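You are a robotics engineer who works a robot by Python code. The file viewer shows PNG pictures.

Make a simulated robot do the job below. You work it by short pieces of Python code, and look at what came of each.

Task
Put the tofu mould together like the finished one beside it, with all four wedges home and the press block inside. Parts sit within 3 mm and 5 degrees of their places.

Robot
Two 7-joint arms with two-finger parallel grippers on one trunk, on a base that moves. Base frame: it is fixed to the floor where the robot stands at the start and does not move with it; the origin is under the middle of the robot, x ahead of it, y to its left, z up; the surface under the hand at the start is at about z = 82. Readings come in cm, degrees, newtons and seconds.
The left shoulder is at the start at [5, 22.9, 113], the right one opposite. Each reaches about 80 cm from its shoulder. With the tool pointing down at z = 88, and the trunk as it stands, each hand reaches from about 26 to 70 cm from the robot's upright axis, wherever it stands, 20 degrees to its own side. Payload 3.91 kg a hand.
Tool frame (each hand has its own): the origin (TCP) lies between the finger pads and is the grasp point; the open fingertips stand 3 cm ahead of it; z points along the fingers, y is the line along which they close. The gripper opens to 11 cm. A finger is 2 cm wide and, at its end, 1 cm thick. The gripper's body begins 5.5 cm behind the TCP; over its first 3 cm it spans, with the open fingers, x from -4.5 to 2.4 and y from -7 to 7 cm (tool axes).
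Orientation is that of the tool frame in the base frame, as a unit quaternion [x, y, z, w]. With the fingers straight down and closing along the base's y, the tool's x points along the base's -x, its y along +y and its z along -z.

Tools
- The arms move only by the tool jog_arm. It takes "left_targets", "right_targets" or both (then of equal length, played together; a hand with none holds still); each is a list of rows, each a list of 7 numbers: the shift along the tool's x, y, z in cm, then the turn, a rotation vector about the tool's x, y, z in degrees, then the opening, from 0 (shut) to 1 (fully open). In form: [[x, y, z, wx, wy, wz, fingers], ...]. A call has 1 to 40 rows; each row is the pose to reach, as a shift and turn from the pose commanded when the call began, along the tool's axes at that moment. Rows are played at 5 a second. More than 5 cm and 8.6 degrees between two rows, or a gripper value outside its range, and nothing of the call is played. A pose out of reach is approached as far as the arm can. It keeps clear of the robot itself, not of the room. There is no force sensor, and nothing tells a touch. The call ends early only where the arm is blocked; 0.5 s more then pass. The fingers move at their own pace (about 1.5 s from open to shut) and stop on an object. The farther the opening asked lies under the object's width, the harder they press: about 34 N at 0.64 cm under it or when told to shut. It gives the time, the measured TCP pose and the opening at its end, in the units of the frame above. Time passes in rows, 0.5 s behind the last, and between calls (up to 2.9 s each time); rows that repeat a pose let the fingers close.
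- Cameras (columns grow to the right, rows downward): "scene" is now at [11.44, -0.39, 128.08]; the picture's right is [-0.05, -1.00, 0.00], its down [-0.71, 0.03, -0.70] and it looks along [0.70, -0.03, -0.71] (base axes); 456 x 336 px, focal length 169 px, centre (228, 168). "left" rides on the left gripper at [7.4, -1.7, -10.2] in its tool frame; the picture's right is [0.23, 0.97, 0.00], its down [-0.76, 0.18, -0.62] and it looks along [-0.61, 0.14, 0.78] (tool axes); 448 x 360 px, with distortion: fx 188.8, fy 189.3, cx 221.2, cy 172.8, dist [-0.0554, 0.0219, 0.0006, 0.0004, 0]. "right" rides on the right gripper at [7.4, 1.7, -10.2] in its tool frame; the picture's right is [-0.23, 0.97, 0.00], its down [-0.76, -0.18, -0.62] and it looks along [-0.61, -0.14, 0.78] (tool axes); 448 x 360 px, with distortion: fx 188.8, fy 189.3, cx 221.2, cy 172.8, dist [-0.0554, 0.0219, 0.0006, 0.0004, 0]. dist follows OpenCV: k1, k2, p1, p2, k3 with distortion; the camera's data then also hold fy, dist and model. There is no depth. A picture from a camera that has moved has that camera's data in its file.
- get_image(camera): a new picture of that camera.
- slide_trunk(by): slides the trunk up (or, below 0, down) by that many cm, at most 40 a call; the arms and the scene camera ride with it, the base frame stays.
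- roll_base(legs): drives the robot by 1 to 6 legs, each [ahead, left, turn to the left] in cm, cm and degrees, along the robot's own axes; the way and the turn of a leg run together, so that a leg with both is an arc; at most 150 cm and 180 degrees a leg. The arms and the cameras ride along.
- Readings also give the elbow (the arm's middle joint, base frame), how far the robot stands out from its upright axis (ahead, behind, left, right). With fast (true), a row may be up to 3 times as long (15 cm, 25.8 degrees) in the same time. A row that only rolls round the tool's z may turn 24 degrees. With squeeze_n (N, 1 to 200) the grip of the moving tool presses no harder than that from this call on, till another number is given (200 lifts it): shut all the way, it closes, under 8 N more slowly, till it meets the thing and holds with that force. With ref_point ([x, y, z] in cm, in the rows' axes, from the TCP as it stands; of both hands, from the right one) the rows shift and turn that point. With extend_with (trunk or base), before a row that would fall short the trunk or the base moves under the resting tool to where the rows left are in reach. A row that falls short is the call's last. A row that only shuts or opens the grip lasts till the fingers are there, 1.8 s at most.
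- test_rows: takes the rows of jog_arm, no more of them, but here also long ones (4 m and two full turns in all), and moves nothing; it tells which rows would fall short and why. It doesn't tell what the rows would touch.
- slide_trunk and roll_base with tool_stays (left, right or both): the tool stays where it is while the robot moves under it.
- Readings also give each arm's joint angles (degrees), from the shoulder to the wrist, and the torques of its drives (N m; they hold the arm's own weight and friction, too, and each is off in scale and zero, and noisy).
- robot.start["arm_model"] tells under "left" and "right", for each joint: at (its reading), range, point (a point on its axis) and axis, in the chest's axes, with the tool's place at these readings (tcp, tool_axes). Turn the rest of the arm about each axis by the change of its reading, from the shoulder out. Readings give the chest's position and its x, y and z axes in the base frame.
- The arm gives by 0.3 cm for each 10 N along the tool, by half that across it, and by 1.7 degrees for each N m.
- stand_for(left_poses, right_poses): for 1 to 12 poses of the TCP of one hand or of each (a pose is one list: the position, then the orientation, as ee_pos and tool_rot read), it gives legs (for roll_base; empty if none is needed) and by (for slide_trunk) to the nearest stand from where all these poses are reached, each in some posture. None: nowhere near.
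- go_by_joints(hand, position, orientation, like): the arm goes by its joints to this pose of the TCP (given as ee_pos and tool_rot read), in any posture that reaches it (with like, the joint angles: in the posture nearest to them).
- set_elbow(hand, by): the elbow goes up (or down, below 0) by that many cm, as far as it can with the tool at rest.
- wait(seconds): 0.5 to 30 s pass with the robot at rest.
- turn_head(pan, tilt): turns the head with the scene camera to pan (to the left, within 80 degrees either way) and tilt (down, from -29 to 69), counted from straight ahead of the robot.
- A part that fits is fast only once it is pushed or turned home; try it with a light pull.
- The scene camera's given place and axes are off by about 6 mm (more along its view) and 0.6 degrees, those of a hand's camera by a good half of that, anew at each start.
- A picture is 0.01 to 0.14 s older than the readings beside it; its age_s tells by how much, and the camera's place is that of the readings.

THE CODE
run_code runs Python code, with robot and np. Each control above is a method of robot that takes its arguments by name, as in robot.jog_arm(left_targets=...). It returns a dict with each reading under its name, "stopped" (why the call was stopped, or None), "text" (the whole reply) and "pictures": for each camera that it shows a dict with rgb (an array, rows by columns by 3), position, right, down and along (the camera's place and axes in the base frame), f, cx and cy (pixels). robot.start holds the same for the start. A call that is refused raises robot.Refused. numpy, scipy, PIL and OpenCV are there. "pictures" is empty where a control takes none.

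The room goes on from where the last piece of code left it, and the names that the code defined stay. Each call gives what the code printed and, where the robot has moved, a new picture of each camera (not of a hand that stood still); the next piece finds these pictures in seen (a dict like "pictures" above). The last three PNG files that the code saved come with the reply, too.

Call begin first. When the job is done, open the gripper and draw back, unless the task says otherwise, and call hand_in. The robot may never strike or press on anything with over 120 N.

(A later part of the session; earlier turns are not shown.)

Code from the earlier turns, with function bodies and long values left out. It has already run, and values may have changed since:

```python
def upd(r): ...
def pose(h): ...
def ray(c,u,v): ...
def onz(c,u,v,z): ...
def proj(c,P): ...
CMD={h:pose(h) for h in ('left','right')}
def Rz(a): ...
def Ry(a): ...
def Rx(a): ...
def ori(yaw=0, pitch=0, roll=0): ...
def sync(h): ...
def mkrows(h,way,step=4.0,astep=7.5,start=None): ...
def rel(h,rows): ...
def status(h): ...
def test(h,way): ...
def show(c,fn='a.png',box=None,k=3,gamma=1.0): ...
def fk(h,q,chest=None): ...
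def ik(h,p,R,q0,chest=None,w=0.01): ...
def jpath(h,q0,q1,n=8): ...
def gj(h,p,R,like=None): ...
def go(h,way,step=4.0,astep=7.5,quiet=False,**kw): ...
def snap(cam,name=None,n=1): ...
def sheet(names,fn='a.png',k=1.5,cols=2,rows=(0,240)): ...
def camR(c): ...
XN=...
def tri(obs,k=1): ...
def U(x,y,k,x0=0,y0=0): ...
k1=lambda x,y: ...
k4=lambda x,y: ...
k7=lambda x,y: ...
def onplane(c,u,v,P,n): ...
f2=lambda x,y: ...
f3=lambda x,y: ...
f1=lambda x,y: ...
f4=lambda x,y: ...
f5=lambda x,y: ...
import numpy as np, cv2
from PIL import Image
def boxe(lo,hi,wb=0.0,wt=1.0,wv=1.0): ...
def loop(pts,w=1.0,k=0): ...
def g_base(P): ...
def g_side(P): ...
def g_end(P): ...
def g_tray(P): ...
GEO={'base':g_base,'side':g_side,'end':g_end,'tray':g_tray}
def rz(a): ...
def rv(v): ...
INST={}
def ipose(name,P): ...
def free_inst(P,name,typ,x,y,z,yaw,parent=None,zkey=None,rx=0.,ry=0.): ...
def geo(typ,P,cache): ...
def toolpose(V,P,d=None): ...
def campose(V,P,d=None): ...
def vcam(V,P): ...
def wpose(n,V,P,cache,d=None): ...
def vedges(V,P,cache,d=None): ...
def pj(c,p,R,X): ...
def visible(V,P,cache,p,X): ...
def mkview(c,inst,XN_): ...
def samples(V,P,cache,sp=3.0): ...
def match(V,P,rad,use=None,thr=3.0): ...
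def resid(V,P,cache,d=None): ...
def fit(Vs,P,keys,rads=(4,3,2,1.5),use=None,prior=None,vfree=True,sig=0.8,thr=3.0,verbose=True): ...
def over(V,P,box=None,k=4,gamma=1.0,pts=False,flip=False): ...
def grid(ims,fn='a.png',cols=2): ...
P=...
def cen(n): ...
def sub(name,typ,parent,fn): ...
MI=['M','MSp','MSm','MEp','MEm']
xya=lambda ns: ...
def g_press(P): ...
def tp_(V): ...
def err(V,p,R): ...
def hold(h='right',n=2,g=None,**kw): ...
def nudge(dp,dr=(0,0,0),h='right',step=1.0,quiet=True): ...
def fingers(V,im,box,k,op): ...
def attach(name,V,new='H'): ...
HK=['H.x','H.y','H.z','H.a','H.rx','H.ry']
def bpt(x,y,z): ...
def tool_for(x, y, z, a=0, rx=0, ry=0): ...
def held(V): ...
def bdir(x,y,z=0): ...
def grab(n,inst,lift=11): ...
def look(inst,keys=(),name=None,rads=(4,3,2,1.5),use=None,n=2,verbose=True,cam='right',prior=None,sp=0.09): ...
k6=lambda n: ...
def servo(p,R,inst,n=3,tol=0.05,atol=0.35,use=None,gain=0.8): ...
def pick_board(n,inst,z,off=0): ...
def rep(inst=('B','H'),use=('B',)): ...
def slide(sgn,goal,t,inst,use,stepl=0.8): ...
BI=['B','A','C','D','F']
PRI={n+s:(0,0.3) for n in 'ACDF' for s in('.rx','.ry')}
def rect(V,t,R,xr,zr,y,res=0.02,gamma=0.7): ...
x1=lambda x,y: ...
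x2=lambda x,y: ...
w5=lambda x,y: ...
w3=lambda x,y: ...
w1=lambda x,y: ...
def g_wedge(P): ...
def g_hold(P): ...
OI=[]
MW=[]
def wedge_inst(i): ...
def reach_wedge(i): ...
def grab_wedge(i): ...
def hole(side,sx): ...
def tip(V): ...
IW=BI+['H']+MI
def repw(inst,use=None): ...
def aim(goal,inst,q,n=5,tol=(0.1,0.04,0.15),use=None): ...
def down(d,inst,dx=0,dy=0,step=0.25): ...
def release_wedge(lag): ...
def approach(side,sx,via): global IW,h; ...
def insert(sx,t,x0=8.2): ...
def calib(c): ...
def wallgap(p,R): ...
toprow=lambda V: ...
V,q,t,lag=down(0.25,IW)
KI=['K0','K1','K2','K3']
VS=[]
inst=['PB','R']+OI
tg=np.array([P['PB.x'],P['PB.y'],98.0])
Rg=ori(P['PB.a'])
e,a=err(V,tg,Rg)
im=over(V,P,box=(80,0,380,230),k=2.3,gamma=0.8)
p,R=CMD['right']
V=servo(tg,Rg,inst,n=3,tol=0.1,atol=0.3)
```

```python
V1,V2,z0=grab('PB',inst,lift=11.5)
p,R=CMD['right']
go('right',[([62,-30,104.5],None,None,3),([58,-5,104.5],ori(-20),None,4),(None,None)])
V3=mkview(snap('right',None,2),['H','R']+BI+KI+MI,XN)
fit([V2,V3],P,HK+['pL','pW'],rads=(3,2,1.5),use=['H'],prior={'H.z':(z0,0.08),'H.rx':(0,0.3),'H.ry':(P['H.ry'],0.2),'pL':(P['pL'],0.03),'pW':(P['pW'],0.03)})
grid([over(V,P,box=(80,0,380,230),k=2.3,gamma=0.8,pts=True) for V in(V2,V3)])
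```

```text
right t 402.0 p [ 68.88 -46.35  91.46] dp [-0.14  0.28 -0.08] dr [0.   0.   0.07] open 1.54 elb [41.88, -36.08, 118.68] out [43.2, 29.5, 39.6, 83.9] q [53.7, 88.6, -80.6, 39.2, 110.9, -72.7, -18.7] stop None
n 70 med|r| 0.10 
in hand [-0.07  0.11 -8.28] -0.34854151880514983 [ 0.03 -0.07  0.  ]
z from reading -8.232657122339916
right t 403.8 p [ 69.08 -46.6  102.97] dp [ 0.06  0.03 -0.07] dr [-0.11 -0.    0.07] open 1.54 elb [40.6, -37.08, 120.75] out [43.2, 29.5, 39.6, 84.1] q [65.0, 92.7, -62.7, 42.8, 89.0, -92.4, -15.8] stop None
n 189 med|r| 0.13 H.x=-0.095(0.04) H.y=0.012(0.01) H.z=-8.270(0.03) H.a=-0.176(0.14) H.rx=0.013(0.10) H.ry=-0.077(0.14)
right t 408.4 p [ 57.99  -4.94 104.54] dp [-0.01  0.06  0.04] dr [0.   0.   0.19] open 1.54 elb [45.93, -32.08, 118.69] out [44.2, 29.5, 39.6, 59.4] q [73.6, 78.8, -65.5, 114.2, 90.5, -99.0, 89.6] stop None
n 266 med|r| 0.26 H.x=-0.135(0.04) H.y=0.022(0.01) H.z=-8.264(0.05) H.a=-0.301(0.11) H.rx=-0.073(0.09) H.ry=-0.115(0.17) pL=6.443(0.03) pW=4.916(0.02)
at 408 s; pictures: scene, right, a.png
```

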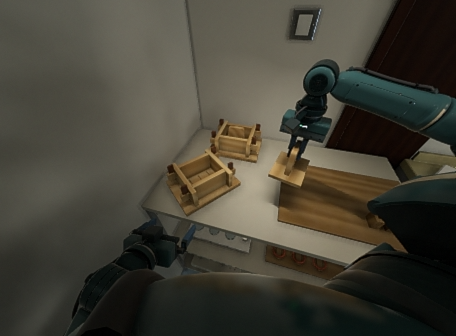

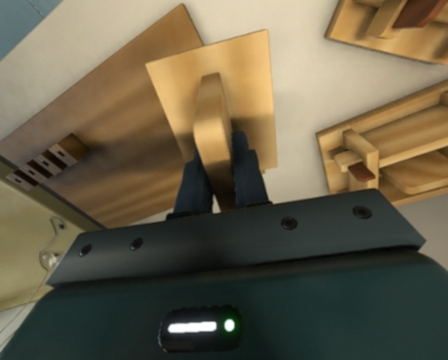

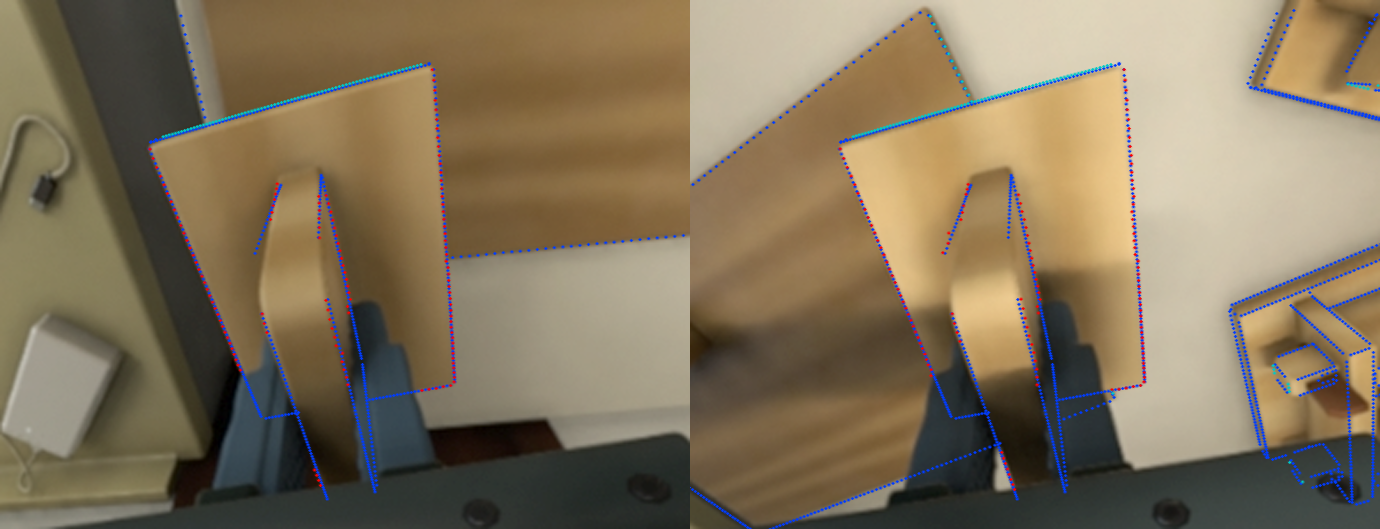

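```python
def g_press2(P):
    L,W,t,hl,ht,H=[P[k] for k in 'pL pW pT pHL pHT pH'.split()]
    E=boxe((-L,-W,0),(L,W,t),wb=0.2,wv=0.5)
    return E,[((-L,-W,0),(L,W,t)),((-hl-0.1,-0.85,t),(hl+0.1,0.85,H))]
GEO['press2']=g_press2; INST['H']['type']='press2'
fit([V2,V3],P,HK+['pL','pW'],rads=(3,2,1.5),use=['H'],prior={'H.z':(z0,0.08),'H.rx':(0,0.3),'H.ry':(-0.07,0.2),'pL':(P['pL'],0.03),'pW':(P['pW'],0.03),'H.a':(0,0.3)})
grid([over(V,P,box=(135,15,295,185),k=4.3,gamma=0.8,pts=True) for V in(V2,V3)])
```

```text
n 245 med|r| 0.18 H.x=-0.111(0.02) H.y=0.020(0.01) H.z=-8.278(0.05) H.a=-0.234(0.09) H.rx=-0.007(0.29) H.ry=-0.116(0.18) pL=6.441(0.02) pW=4.919(0.02)
at 408 s; pictures: a.png
```

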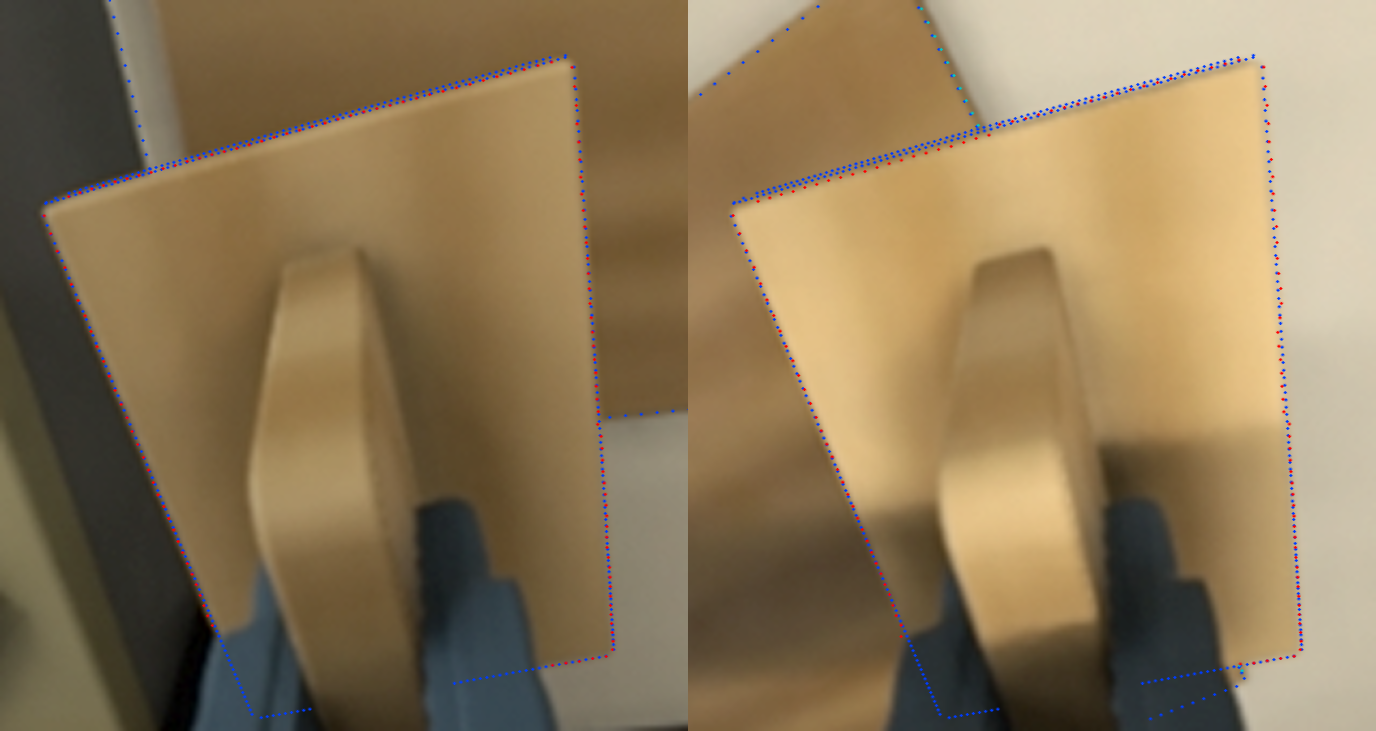

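```python
P['H.x']=-0.095
IP=BI+KI+['H']; UP=BI+KI
tg,Rg=tool_for(0.02,0,8.3,-0.1); print(tg)
go('right',[([tg[0],tg[1],104.5],Rg,None,3),(None,None)])
V,t,a,r=rep(IP,UP); assert abs(t[:2]).max()<0.4
go('right',[(tg,Rg,None,1),(None,None)])
tg,Rg=tool_for(0.02,0,7.95,-0.1)
V=servo(tg,Rg,IP,n=4,tol=0.05,atol=0.3,use=UP); print(held(V))
grid([over(V,P,box=(100,0,340,220),k=3,gamma=0.8),cv2.resize((255*(V['c']['rgb'][0:220,100:340]/255)**0.8).astype(np.uint8),None,fx=3,fy=3,interpolation=cv2.INTER_CUBIC)])
```

```text
[ 58.04  25.26 100.71]
right t 411.2 p [ 57.8   25.07 104.43] dp [-0.24 -0.19 -0.07] dr [ 0.17 -0.06  0.17] open 1.54 elb [52.57, -3.55, 117.27] out [61.3, 29.5, 39.6, 40.4] q [82.2, 22.9, -70.6, 73.0, 78.2, -103.1, 125.5] stop None
held [-0.12 -0.24 12.12] 0.2 [0.15 0.14] | meas-cmd [-0.04 -0.3  -0.07] vis-meas [-0.07  0.04  0.09] tq [16.78, 0.42, 5.7, 1.53, 0.13, 0.06, 0.1]
right t 412.3 p [ 57.82  25.29 100.66] dp [-0.22  0.03 -0.05] dr [ 0.06 -0.01  0.17] open 1.54 elb [52.03, -3.9, 115.71] out [61.5, 29.5, 39.7, 40.5] q [79.2, 23.2, -73.2, 72.8, 76.9, -98.7, 125.1] stop None
  err [-0.19  0.01  0.39] [0.06 0.05 0.28] meas [-0.22  0.03  0.3 ] n 272
  err [-0.04  0.01  0.02] [ 0.12  0.2  -0.25] meas [-0.06 -0.01 -0.01] n 278
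(array([-0.05, -0.02,  7.97]), np.float64(-0.3477257792588781), array([-0.05,  0.23]))
at 413 s; pictures: scene, right, a.png
```

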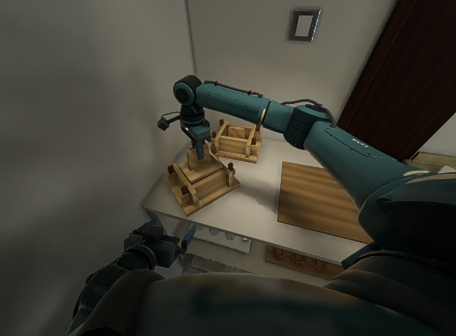

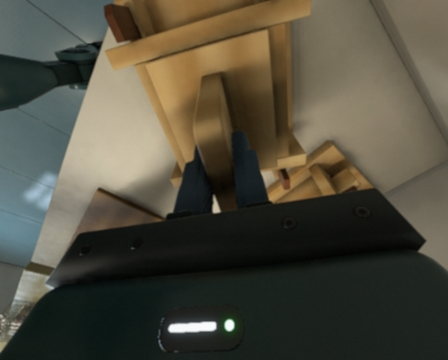

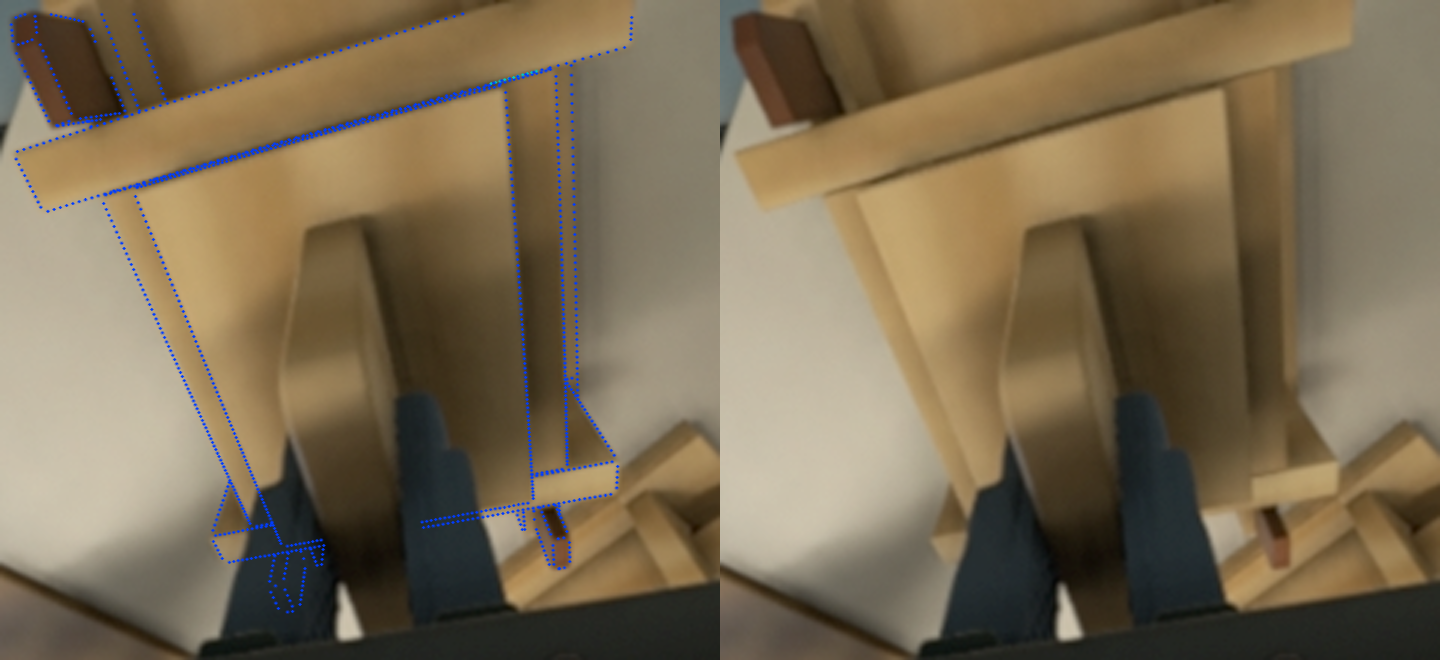

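```python
nudge(bdir(0.06,0.02,-0.15),[0,0,0.12]); V,t,a,r=rep(IP,UP)
for i in range(3):
    if abs(t[0]-0.02)<0.045 and abs(t[1])<0.05 and abs(a+0.1)<0.3: break
    nudge(bdir(0.7*(0.02-t[0]),-0.7*t[1],0)); V,t,a,r=rep(IP,UP)
if abs(t[0]-0.02)<0.06 and abs(t[1])<0.06:
    for i in range(2):
        nudge(bdir(0,0,-0.35),step=0.2); V,t,a,r=rep(IP,UP)
        if (pose('right')[0]-CMD['right'][0])[2]>0.25: print('CHECK'); break
```

```text
held [0.1  0.02 7.91] -0.33 [-0.05  0.23] | meas-cmd [-0.05 -0.04 -0.07] vis-meas [-0.01 -0.03  0.13] tq [17.0, 0.25, 5.22, 1.33, 0.04, 0.04, 0.07]
held [0.07 0.   7.84] -0.33 [-0.    0.17] | meas-cmd [-0.18 -0.12 -0.17] vis-meas [0.12 0.01 0.13] tq [17.76, -0.15, 5.66, 1.81, 0.07, -0.09, 0.1]
held [-0.04  0.    7.88] -0.3 [0.01 0.17] | meas-cmd [-0.15 -0.12 -0.15] vis-meas [0.03 0.01 0.15] tq [17.31, 0.02, 5.69, 1.45, 0.11, -0.05, 0.08]
held [-0.04  0.    7.88] -0.3 [0.01 0.17] | meas-cmd [-0.19 -0.12 -0.15] vis-meas [0.02 0.01 0.15] tq [17.23, 0.21, 5.58, 1.57, 0.08, 0.03, 0.07]
held [ 0.07 -0.05  7.6 ] -0.3 [-0.05  0.19] | meas-cmd [-0.01  0.02  0.03] vis-meas [-0.04 -0.11  0.05] tq [17.23, 0.28, 5.57, 1.22, 0.15, -0.01, 0.11]
held [0.01 0.02 7.24] -0.31 [-0.    0.17] | meas-cmd [-0.1  -0.11  0.  ] vis-meas [-0.03  0.03  0.1 ] tq [17.16, 0.56, 5.58, 1.85, 0.14, 0.07, 0.06]
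at 416 s; pictures: scene, right
```

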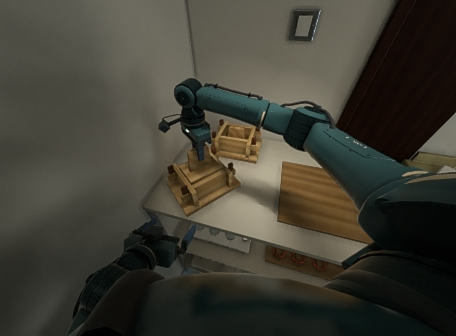

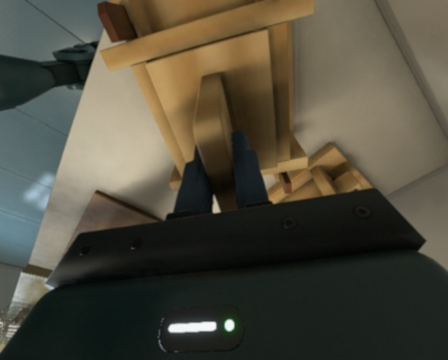

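```python
for i in range(14):
    if t[2]<0.1: break
    d=0.5 if i<2 else (1.0 if t[2]>1.4 else min(0.4,t[2]+0.05))
    nudge(bdir(0.5*(0.02-t[0])*(abs(t[0]-0.02)>0.05),-0.5*t[1]*(abs(t[1])>0.05),-d),step=0.3); V,t,a,r=rep(IP,UP)
    if (pose('right')[0]-CMD['right'][0])[2]>0.25: print('CHECK'); break
Q=dict(P); fit([V],Q,HK,rads=(3,2,1.5),prior={'H.rx':(0,1),'H.ry':(0,1)})
grid([over(V,P,k=3,gamma=0.8)],cols=1)
```

```text
held [0.02 0.07 6.69] -0.33 [0.03 0.18] | meas-cmd [-0.09 -0.03 -0.11] vis-meas [-0.01 -0.    0.13] tq [17.39, -0.09, 5.4, 1.45, 0.11, -0.01, 0.08]
held [ 0.02 -0.01  6.12] -0.34 [-0.01  0.22] | meas-cmd [-0.11 -0.02  0.01] vis-meas [-0.   -0.05  0.  ] tq [17.77, -0.21, 5.58, 1.31, 0.14, -0.05, 0.1]
held [ 0.08 -0.03  5.22] -0.33 [-0.03  0.18] | meas-cmd [-0.09 -0.07  0.  ] vis-meas [ 0.03 -0.01  0.09] tq [17.25, 0.59, 5.31, 2.08, 0.08, 0.04, 0.09]
held [-0.02  0.03  4.16] -0.31 [0.   0.16] | meas-cmd [-0.16  0.02 -0.02] vis-meas [ 0.01 -0.03  0.05] tq [16.96, -0.23, 5.46, 1.22, 0.13, 0.07, 0.06]
held [0.06 0.01 3.23] -0.31 [-0.08  0.15] | meas-cmd [-0.09 -0.06 -0.08] vis-meas [0.04 0.02 0.17] tq [17.05, 0.02, 5.17, 1.66, 0.02, 0.06, 0.08]
held [-0.05  0.01  2.28] -0.34 [0.03 0.19] | meas-cmd [-0.17 -0.04  0.08] vis-meas [ 0.04 -0.01  0.06] tq [16.84, 0.39, 5.22, 1.61, 0.03, 0.04, 0.07]
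held [0.   0.01 1.21] -0.3 [-0.04  0.12] | meas-cmd [-0.15  0.01  0.  ] vis-meas [ 0.01 -0.05  0.09] tq [16.79, 0.07, 5.38, 1.78, 0.09, 0.02, 0.09]
held [ 0.04 -0.1   0.74] -0.32 [-0.03  0.11] | meas-cmd [ 0.03 -0.09 -0.11] vis-meas [-0.11 -0.04  0.1 ] tq [17.46, -0.19, 5.27, 1.78, 0.15, 0.05, 0.05]
held [0.09 0.02 0.34] -0.29 [-0.03  0.13] | meas-cmd [-0.19  0.08 -0.03] vis-meas [ 0.1  -0.12  0.03] tq [16.62, 0.67, 5.3, 2.31, 0.09, 0.06, 0.13]
held [ 0.01  0.06 -0.02] -0.33 [-0.03  0.18] | meas-cmd [-0.09  0.04 -0.09] vis-meas [ 0.01 -0.07  0.1 ] tq [16.6, 0.13, 5.5, 2.08, 0.06, 0.07, 0.08]
n 441 med|r| 0.21 H.x=-0.009(0.13) H.y=0.025(0.02) H.z=-8.372(0.07) H.a=0.411(0.26) H.rx=0.040(0.98) H.ry=-0.605(0.70)
at 426 s; pictures: scene, right, a.png
```

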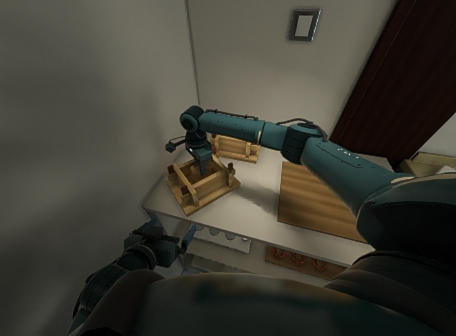

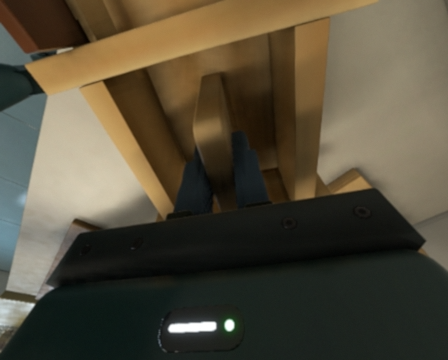

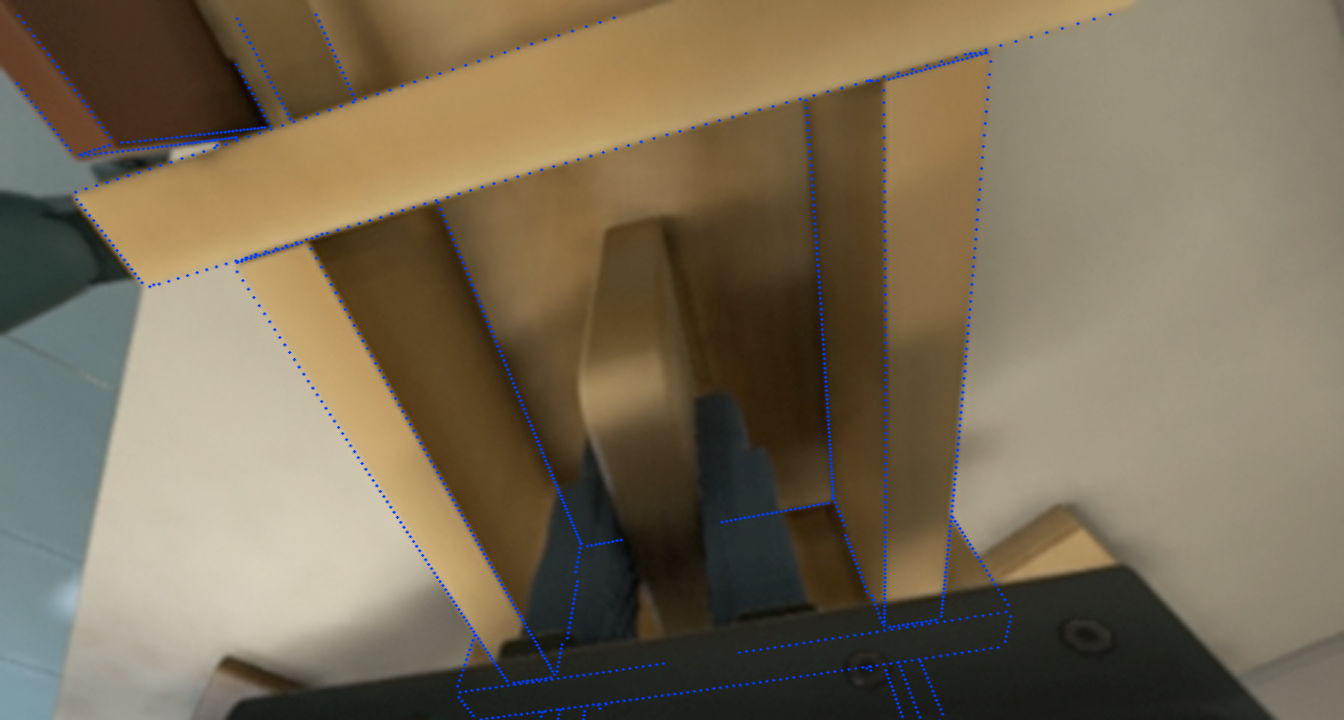

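```python
nudge(bdir(0,0,-0.25),step=0.15); V,t,a,r=rep(IP,UP)
nudge(bdir(0,0,0.08),step=0.15)
hold(n=1,g=0.19); hold(n=1,g=0.32); hold(n=2)
p,R=CMD['right']
go('right',[(p+[0,0,5],None,None,1.5),(p+[0,0,10.5],None,None,2),(None,None,1.0)])
free_inst(P,'Q','press',0,0,-0.03,0,parent='B')
VS=[]
for n,p,R in [('f1',[55,26,103],ori(-44,-3)),('f2',[54,23,103],ori(0,0)),('f3',[55,21,103],ori(50,0)),('f4',[59,19,103],ori(95,0)),('f5',[59,20,103],ori(136,0)),('f6',[52,12,103],ori(60,20)),('f7',[53,9,97],ori(60,40))]:
    go('right',[(p,R),(None,None)],quiet=True)
    VS.append(mkview(snap('right',n,2),BI+KI+['Q']+MI+MW+['MP'],XN))
PRI.update({'Q.rx':(0,1),'Q.ry':(0,1)})
fit(VS,P,xya(['B','M'])+sum([k6(n) for n in ['A','C','D','F','Q']+KI],[]),rads=(3,2,1.5),prior=PRI,use=BI+KI+['Q','M','MEp','MEm','MSm'])
grid([over(V,P,box=(70,0,400,220),k=2,gamma=0.8) for V in VS[:6]])
Image.fromarray(cv2.resize(VS[6]['c']['rgb'][:240][::-1,::-1],None,fx=3,fy=3,interpolation=cv2.INTER_CUBIC)).save('b.png')
```

```text
held [-0.02  0.06 -0.08] -0.31 [ 0.05 -0.05] | meas-cmd [-0.15  0.04  0.13] vis-meas [ 0.01 -0.09  0.08] tq [15.69, 0.19, 4.36, 1.48, -0.08, -0.06, 0.11]
right t 431.6 p [ 58.07  25.43 102.68] dp [-0.11  0.15 -0.01] dr [ 0.02 -0.12 -0.15] open 11.0 elb [52.04, -3.53, 115.99] out [62.8, 29.5, 39.6, 40.2] q [81.4, 22.5, -72.0, 71.9, 77.6, -101.1, 125.3] stop None
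n 4602 med|r| 0.16 B.x=57.944(0.02) B.y=25.363(0.02) B.a=-43.351(0.06) M.x=84.874(0.02) M.y=16.036(0.02) M.a=84.204(0.07) A.x=0.019(0.04) A.y=5.803(0.04) A.z=-0.611(0.03) A.a=-0.163(0.14) A.rx=0.035(0.23) A.ry=-0.043(0.21) C.x=-0.011(0.03) C.y=-5.803(0.03) C.z=-0.580(0.02) C.a=0.042(0.09) C.rx=0.295(0.20) C.ry=-0.013(0.13) D.x=7.365(0.03) D.y=0.008(0.02) D.z=-0.100(0.02) D.a=89.820(0.10) D.rx=0.007(0.20) D.ry=-0.073(0.14) F.x=-7.324(0.03) F.y=0.002(0.03) F.z=-0.106(0.02) F.a=89.704(0.10) F.rx=0.036(0.22) F.ry=-0.108(0.14) Q.x=-0.037(0.02) Q.y=0.016(0.02) Q.z=-0.137(0.03) Q.a=-0.785(0.25) Q.rx=-0.044(0.14) Q.ry=-0.440(0.35) K0.x=8.256(0.04) K0.y=5.762(0.05) K0.z=5.985(0.07) K0.a=0.086(0.85) K0.rx=0.060(0.78) K0.ry=-0.489(0.81) K1.x=8.189(0.04) K1.y=-5.857(0.05) K1.z=5.974(0.05) K1.a=-0.135(0.76) K1.rx=-0.007(0.75) K1.ry=-0.520(0.74) K2.x=-8.329(0.04) K2.y=-5.849(0.05) K2.z=5.997(0.05) K2.a=179.965(0.77) K2.rx=-0.024(0.65) K2.ry=-0.397(0.78) K3.x=-8.144(0.04) K3.y=5.863(0.05) K3.z=5.971(0.06) K3.a=179.758(0.87) K3.rx=-0.247(0.75) K3.ry=-0.405(0.77)
at 443 s; pictures: scene, right, a.png, b.png
```

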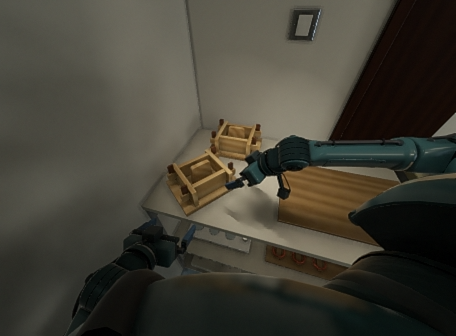

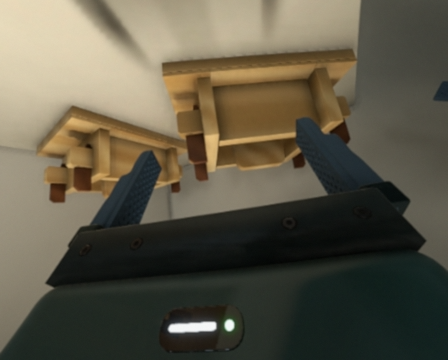

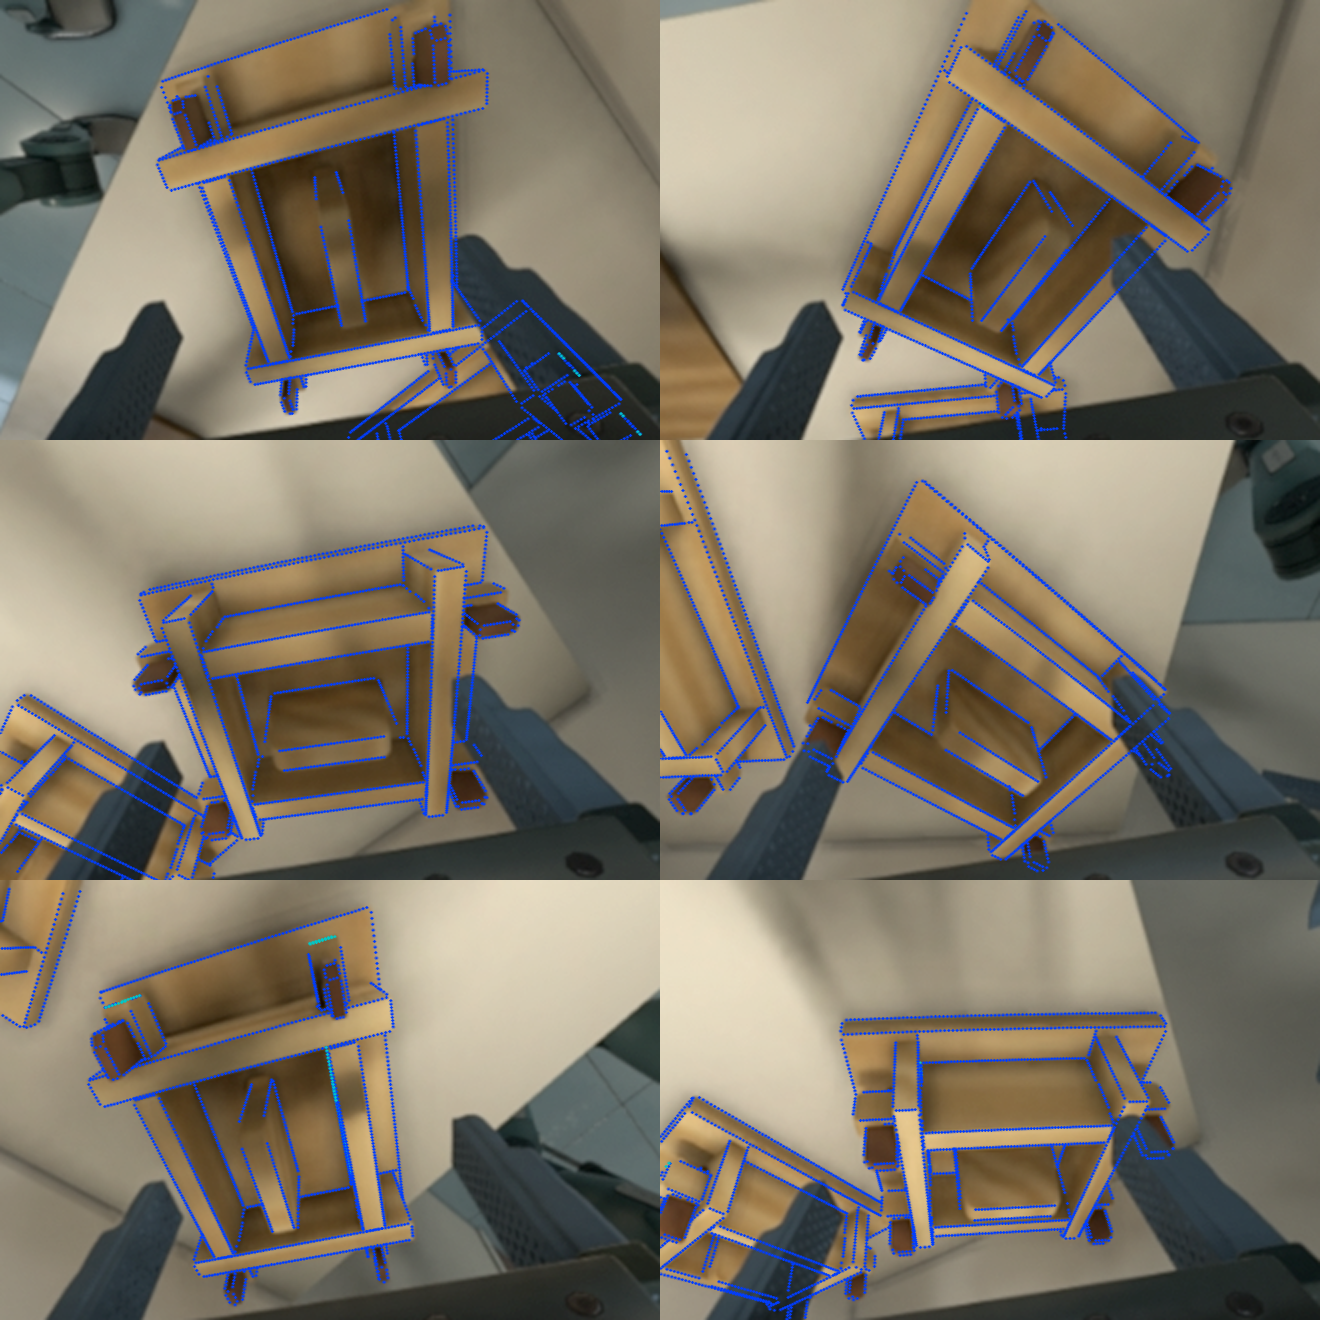

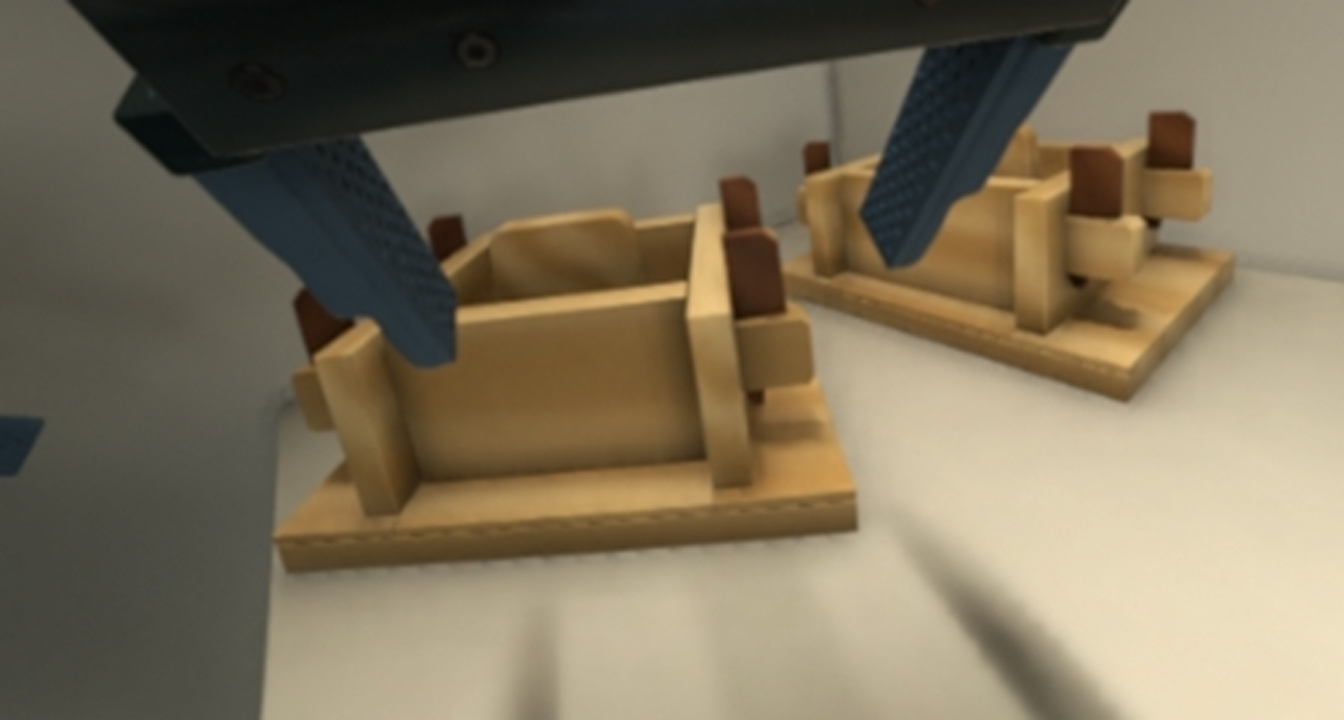

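```python
go('right',[([51,3,105],ori(50,25)),([50,-8,108],ori(40,10))])
r=upd(robot.roll_base(legs=[[-6.4,-0.4,0]])); print(r['stopped'],r['robot x, y, heading'],r['left_ee_pos'],r['right_ee_pos'],r['left_opening'],r['right_opening'])
r=upd(robot.wait(seconds=3))
c=snap('scene',None,3); show(c,'a.png',box=(120,90,440,250),k=4,gamma=0.8)
```

```text
right t 445.0 p [ 50.01  -7.89 108.13] dp [0.01 0.11 0.13] dr [0.24 0.07 0.05] open 11.0 elb [38.63, -38.16, 122.12] out [43.2, 29.5, 39.7, 60.4] q [72.2, 97.6, -57.2, 137.0, 97.0, -90.2, 35.5] stop None
None [0.01, -0.08, 34.9] [29.16, 23.21, 90.86] [45.23, -12.03, 108.22] 10.99 11.0
at 449 s; pictures: scene, right, left, a.png
```

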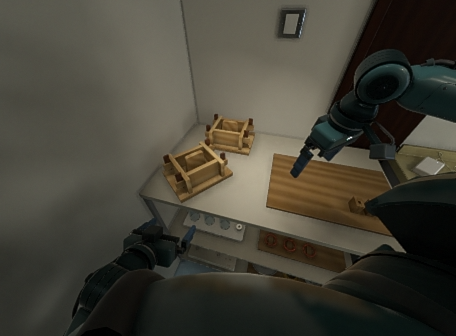

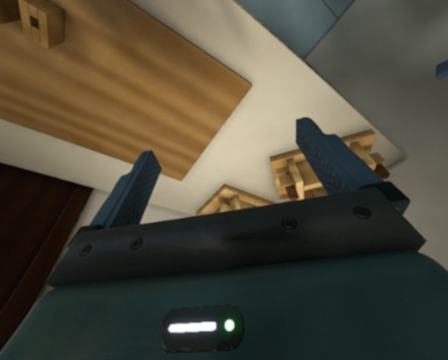

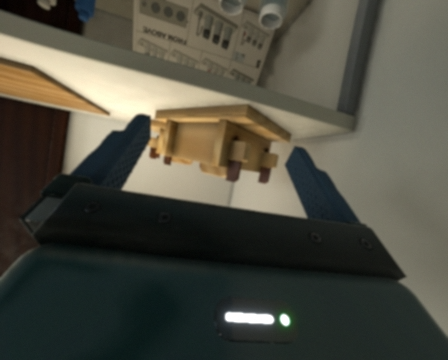

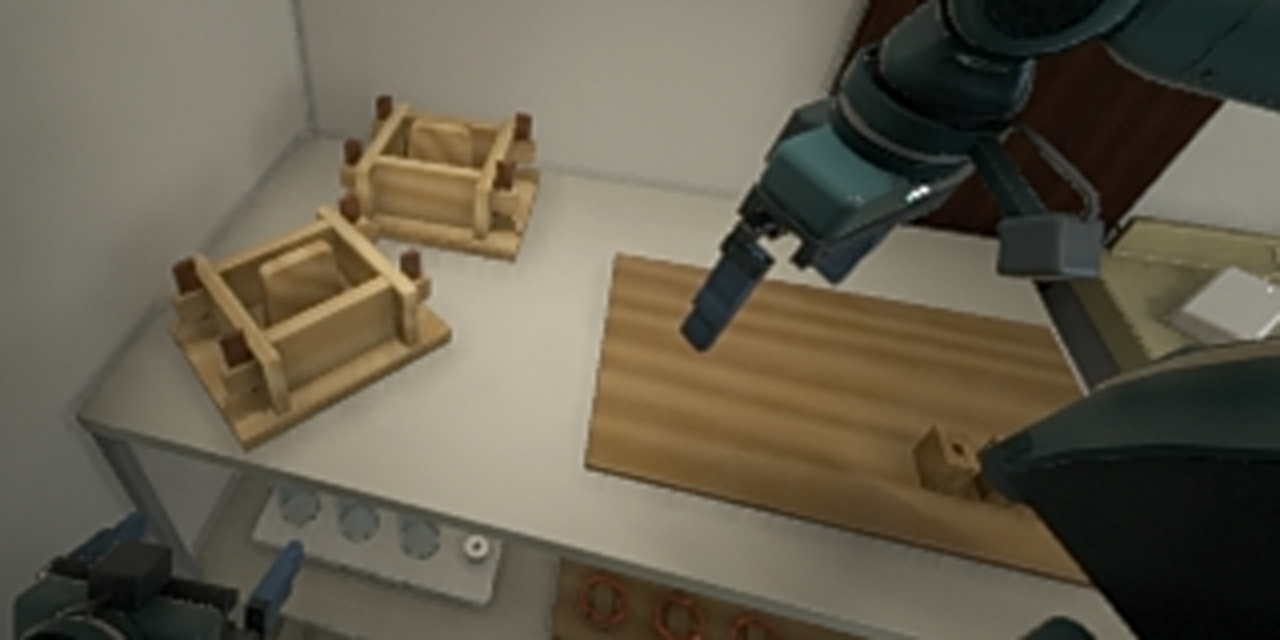

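Request:
hand_in()

```text
Handed in.
```

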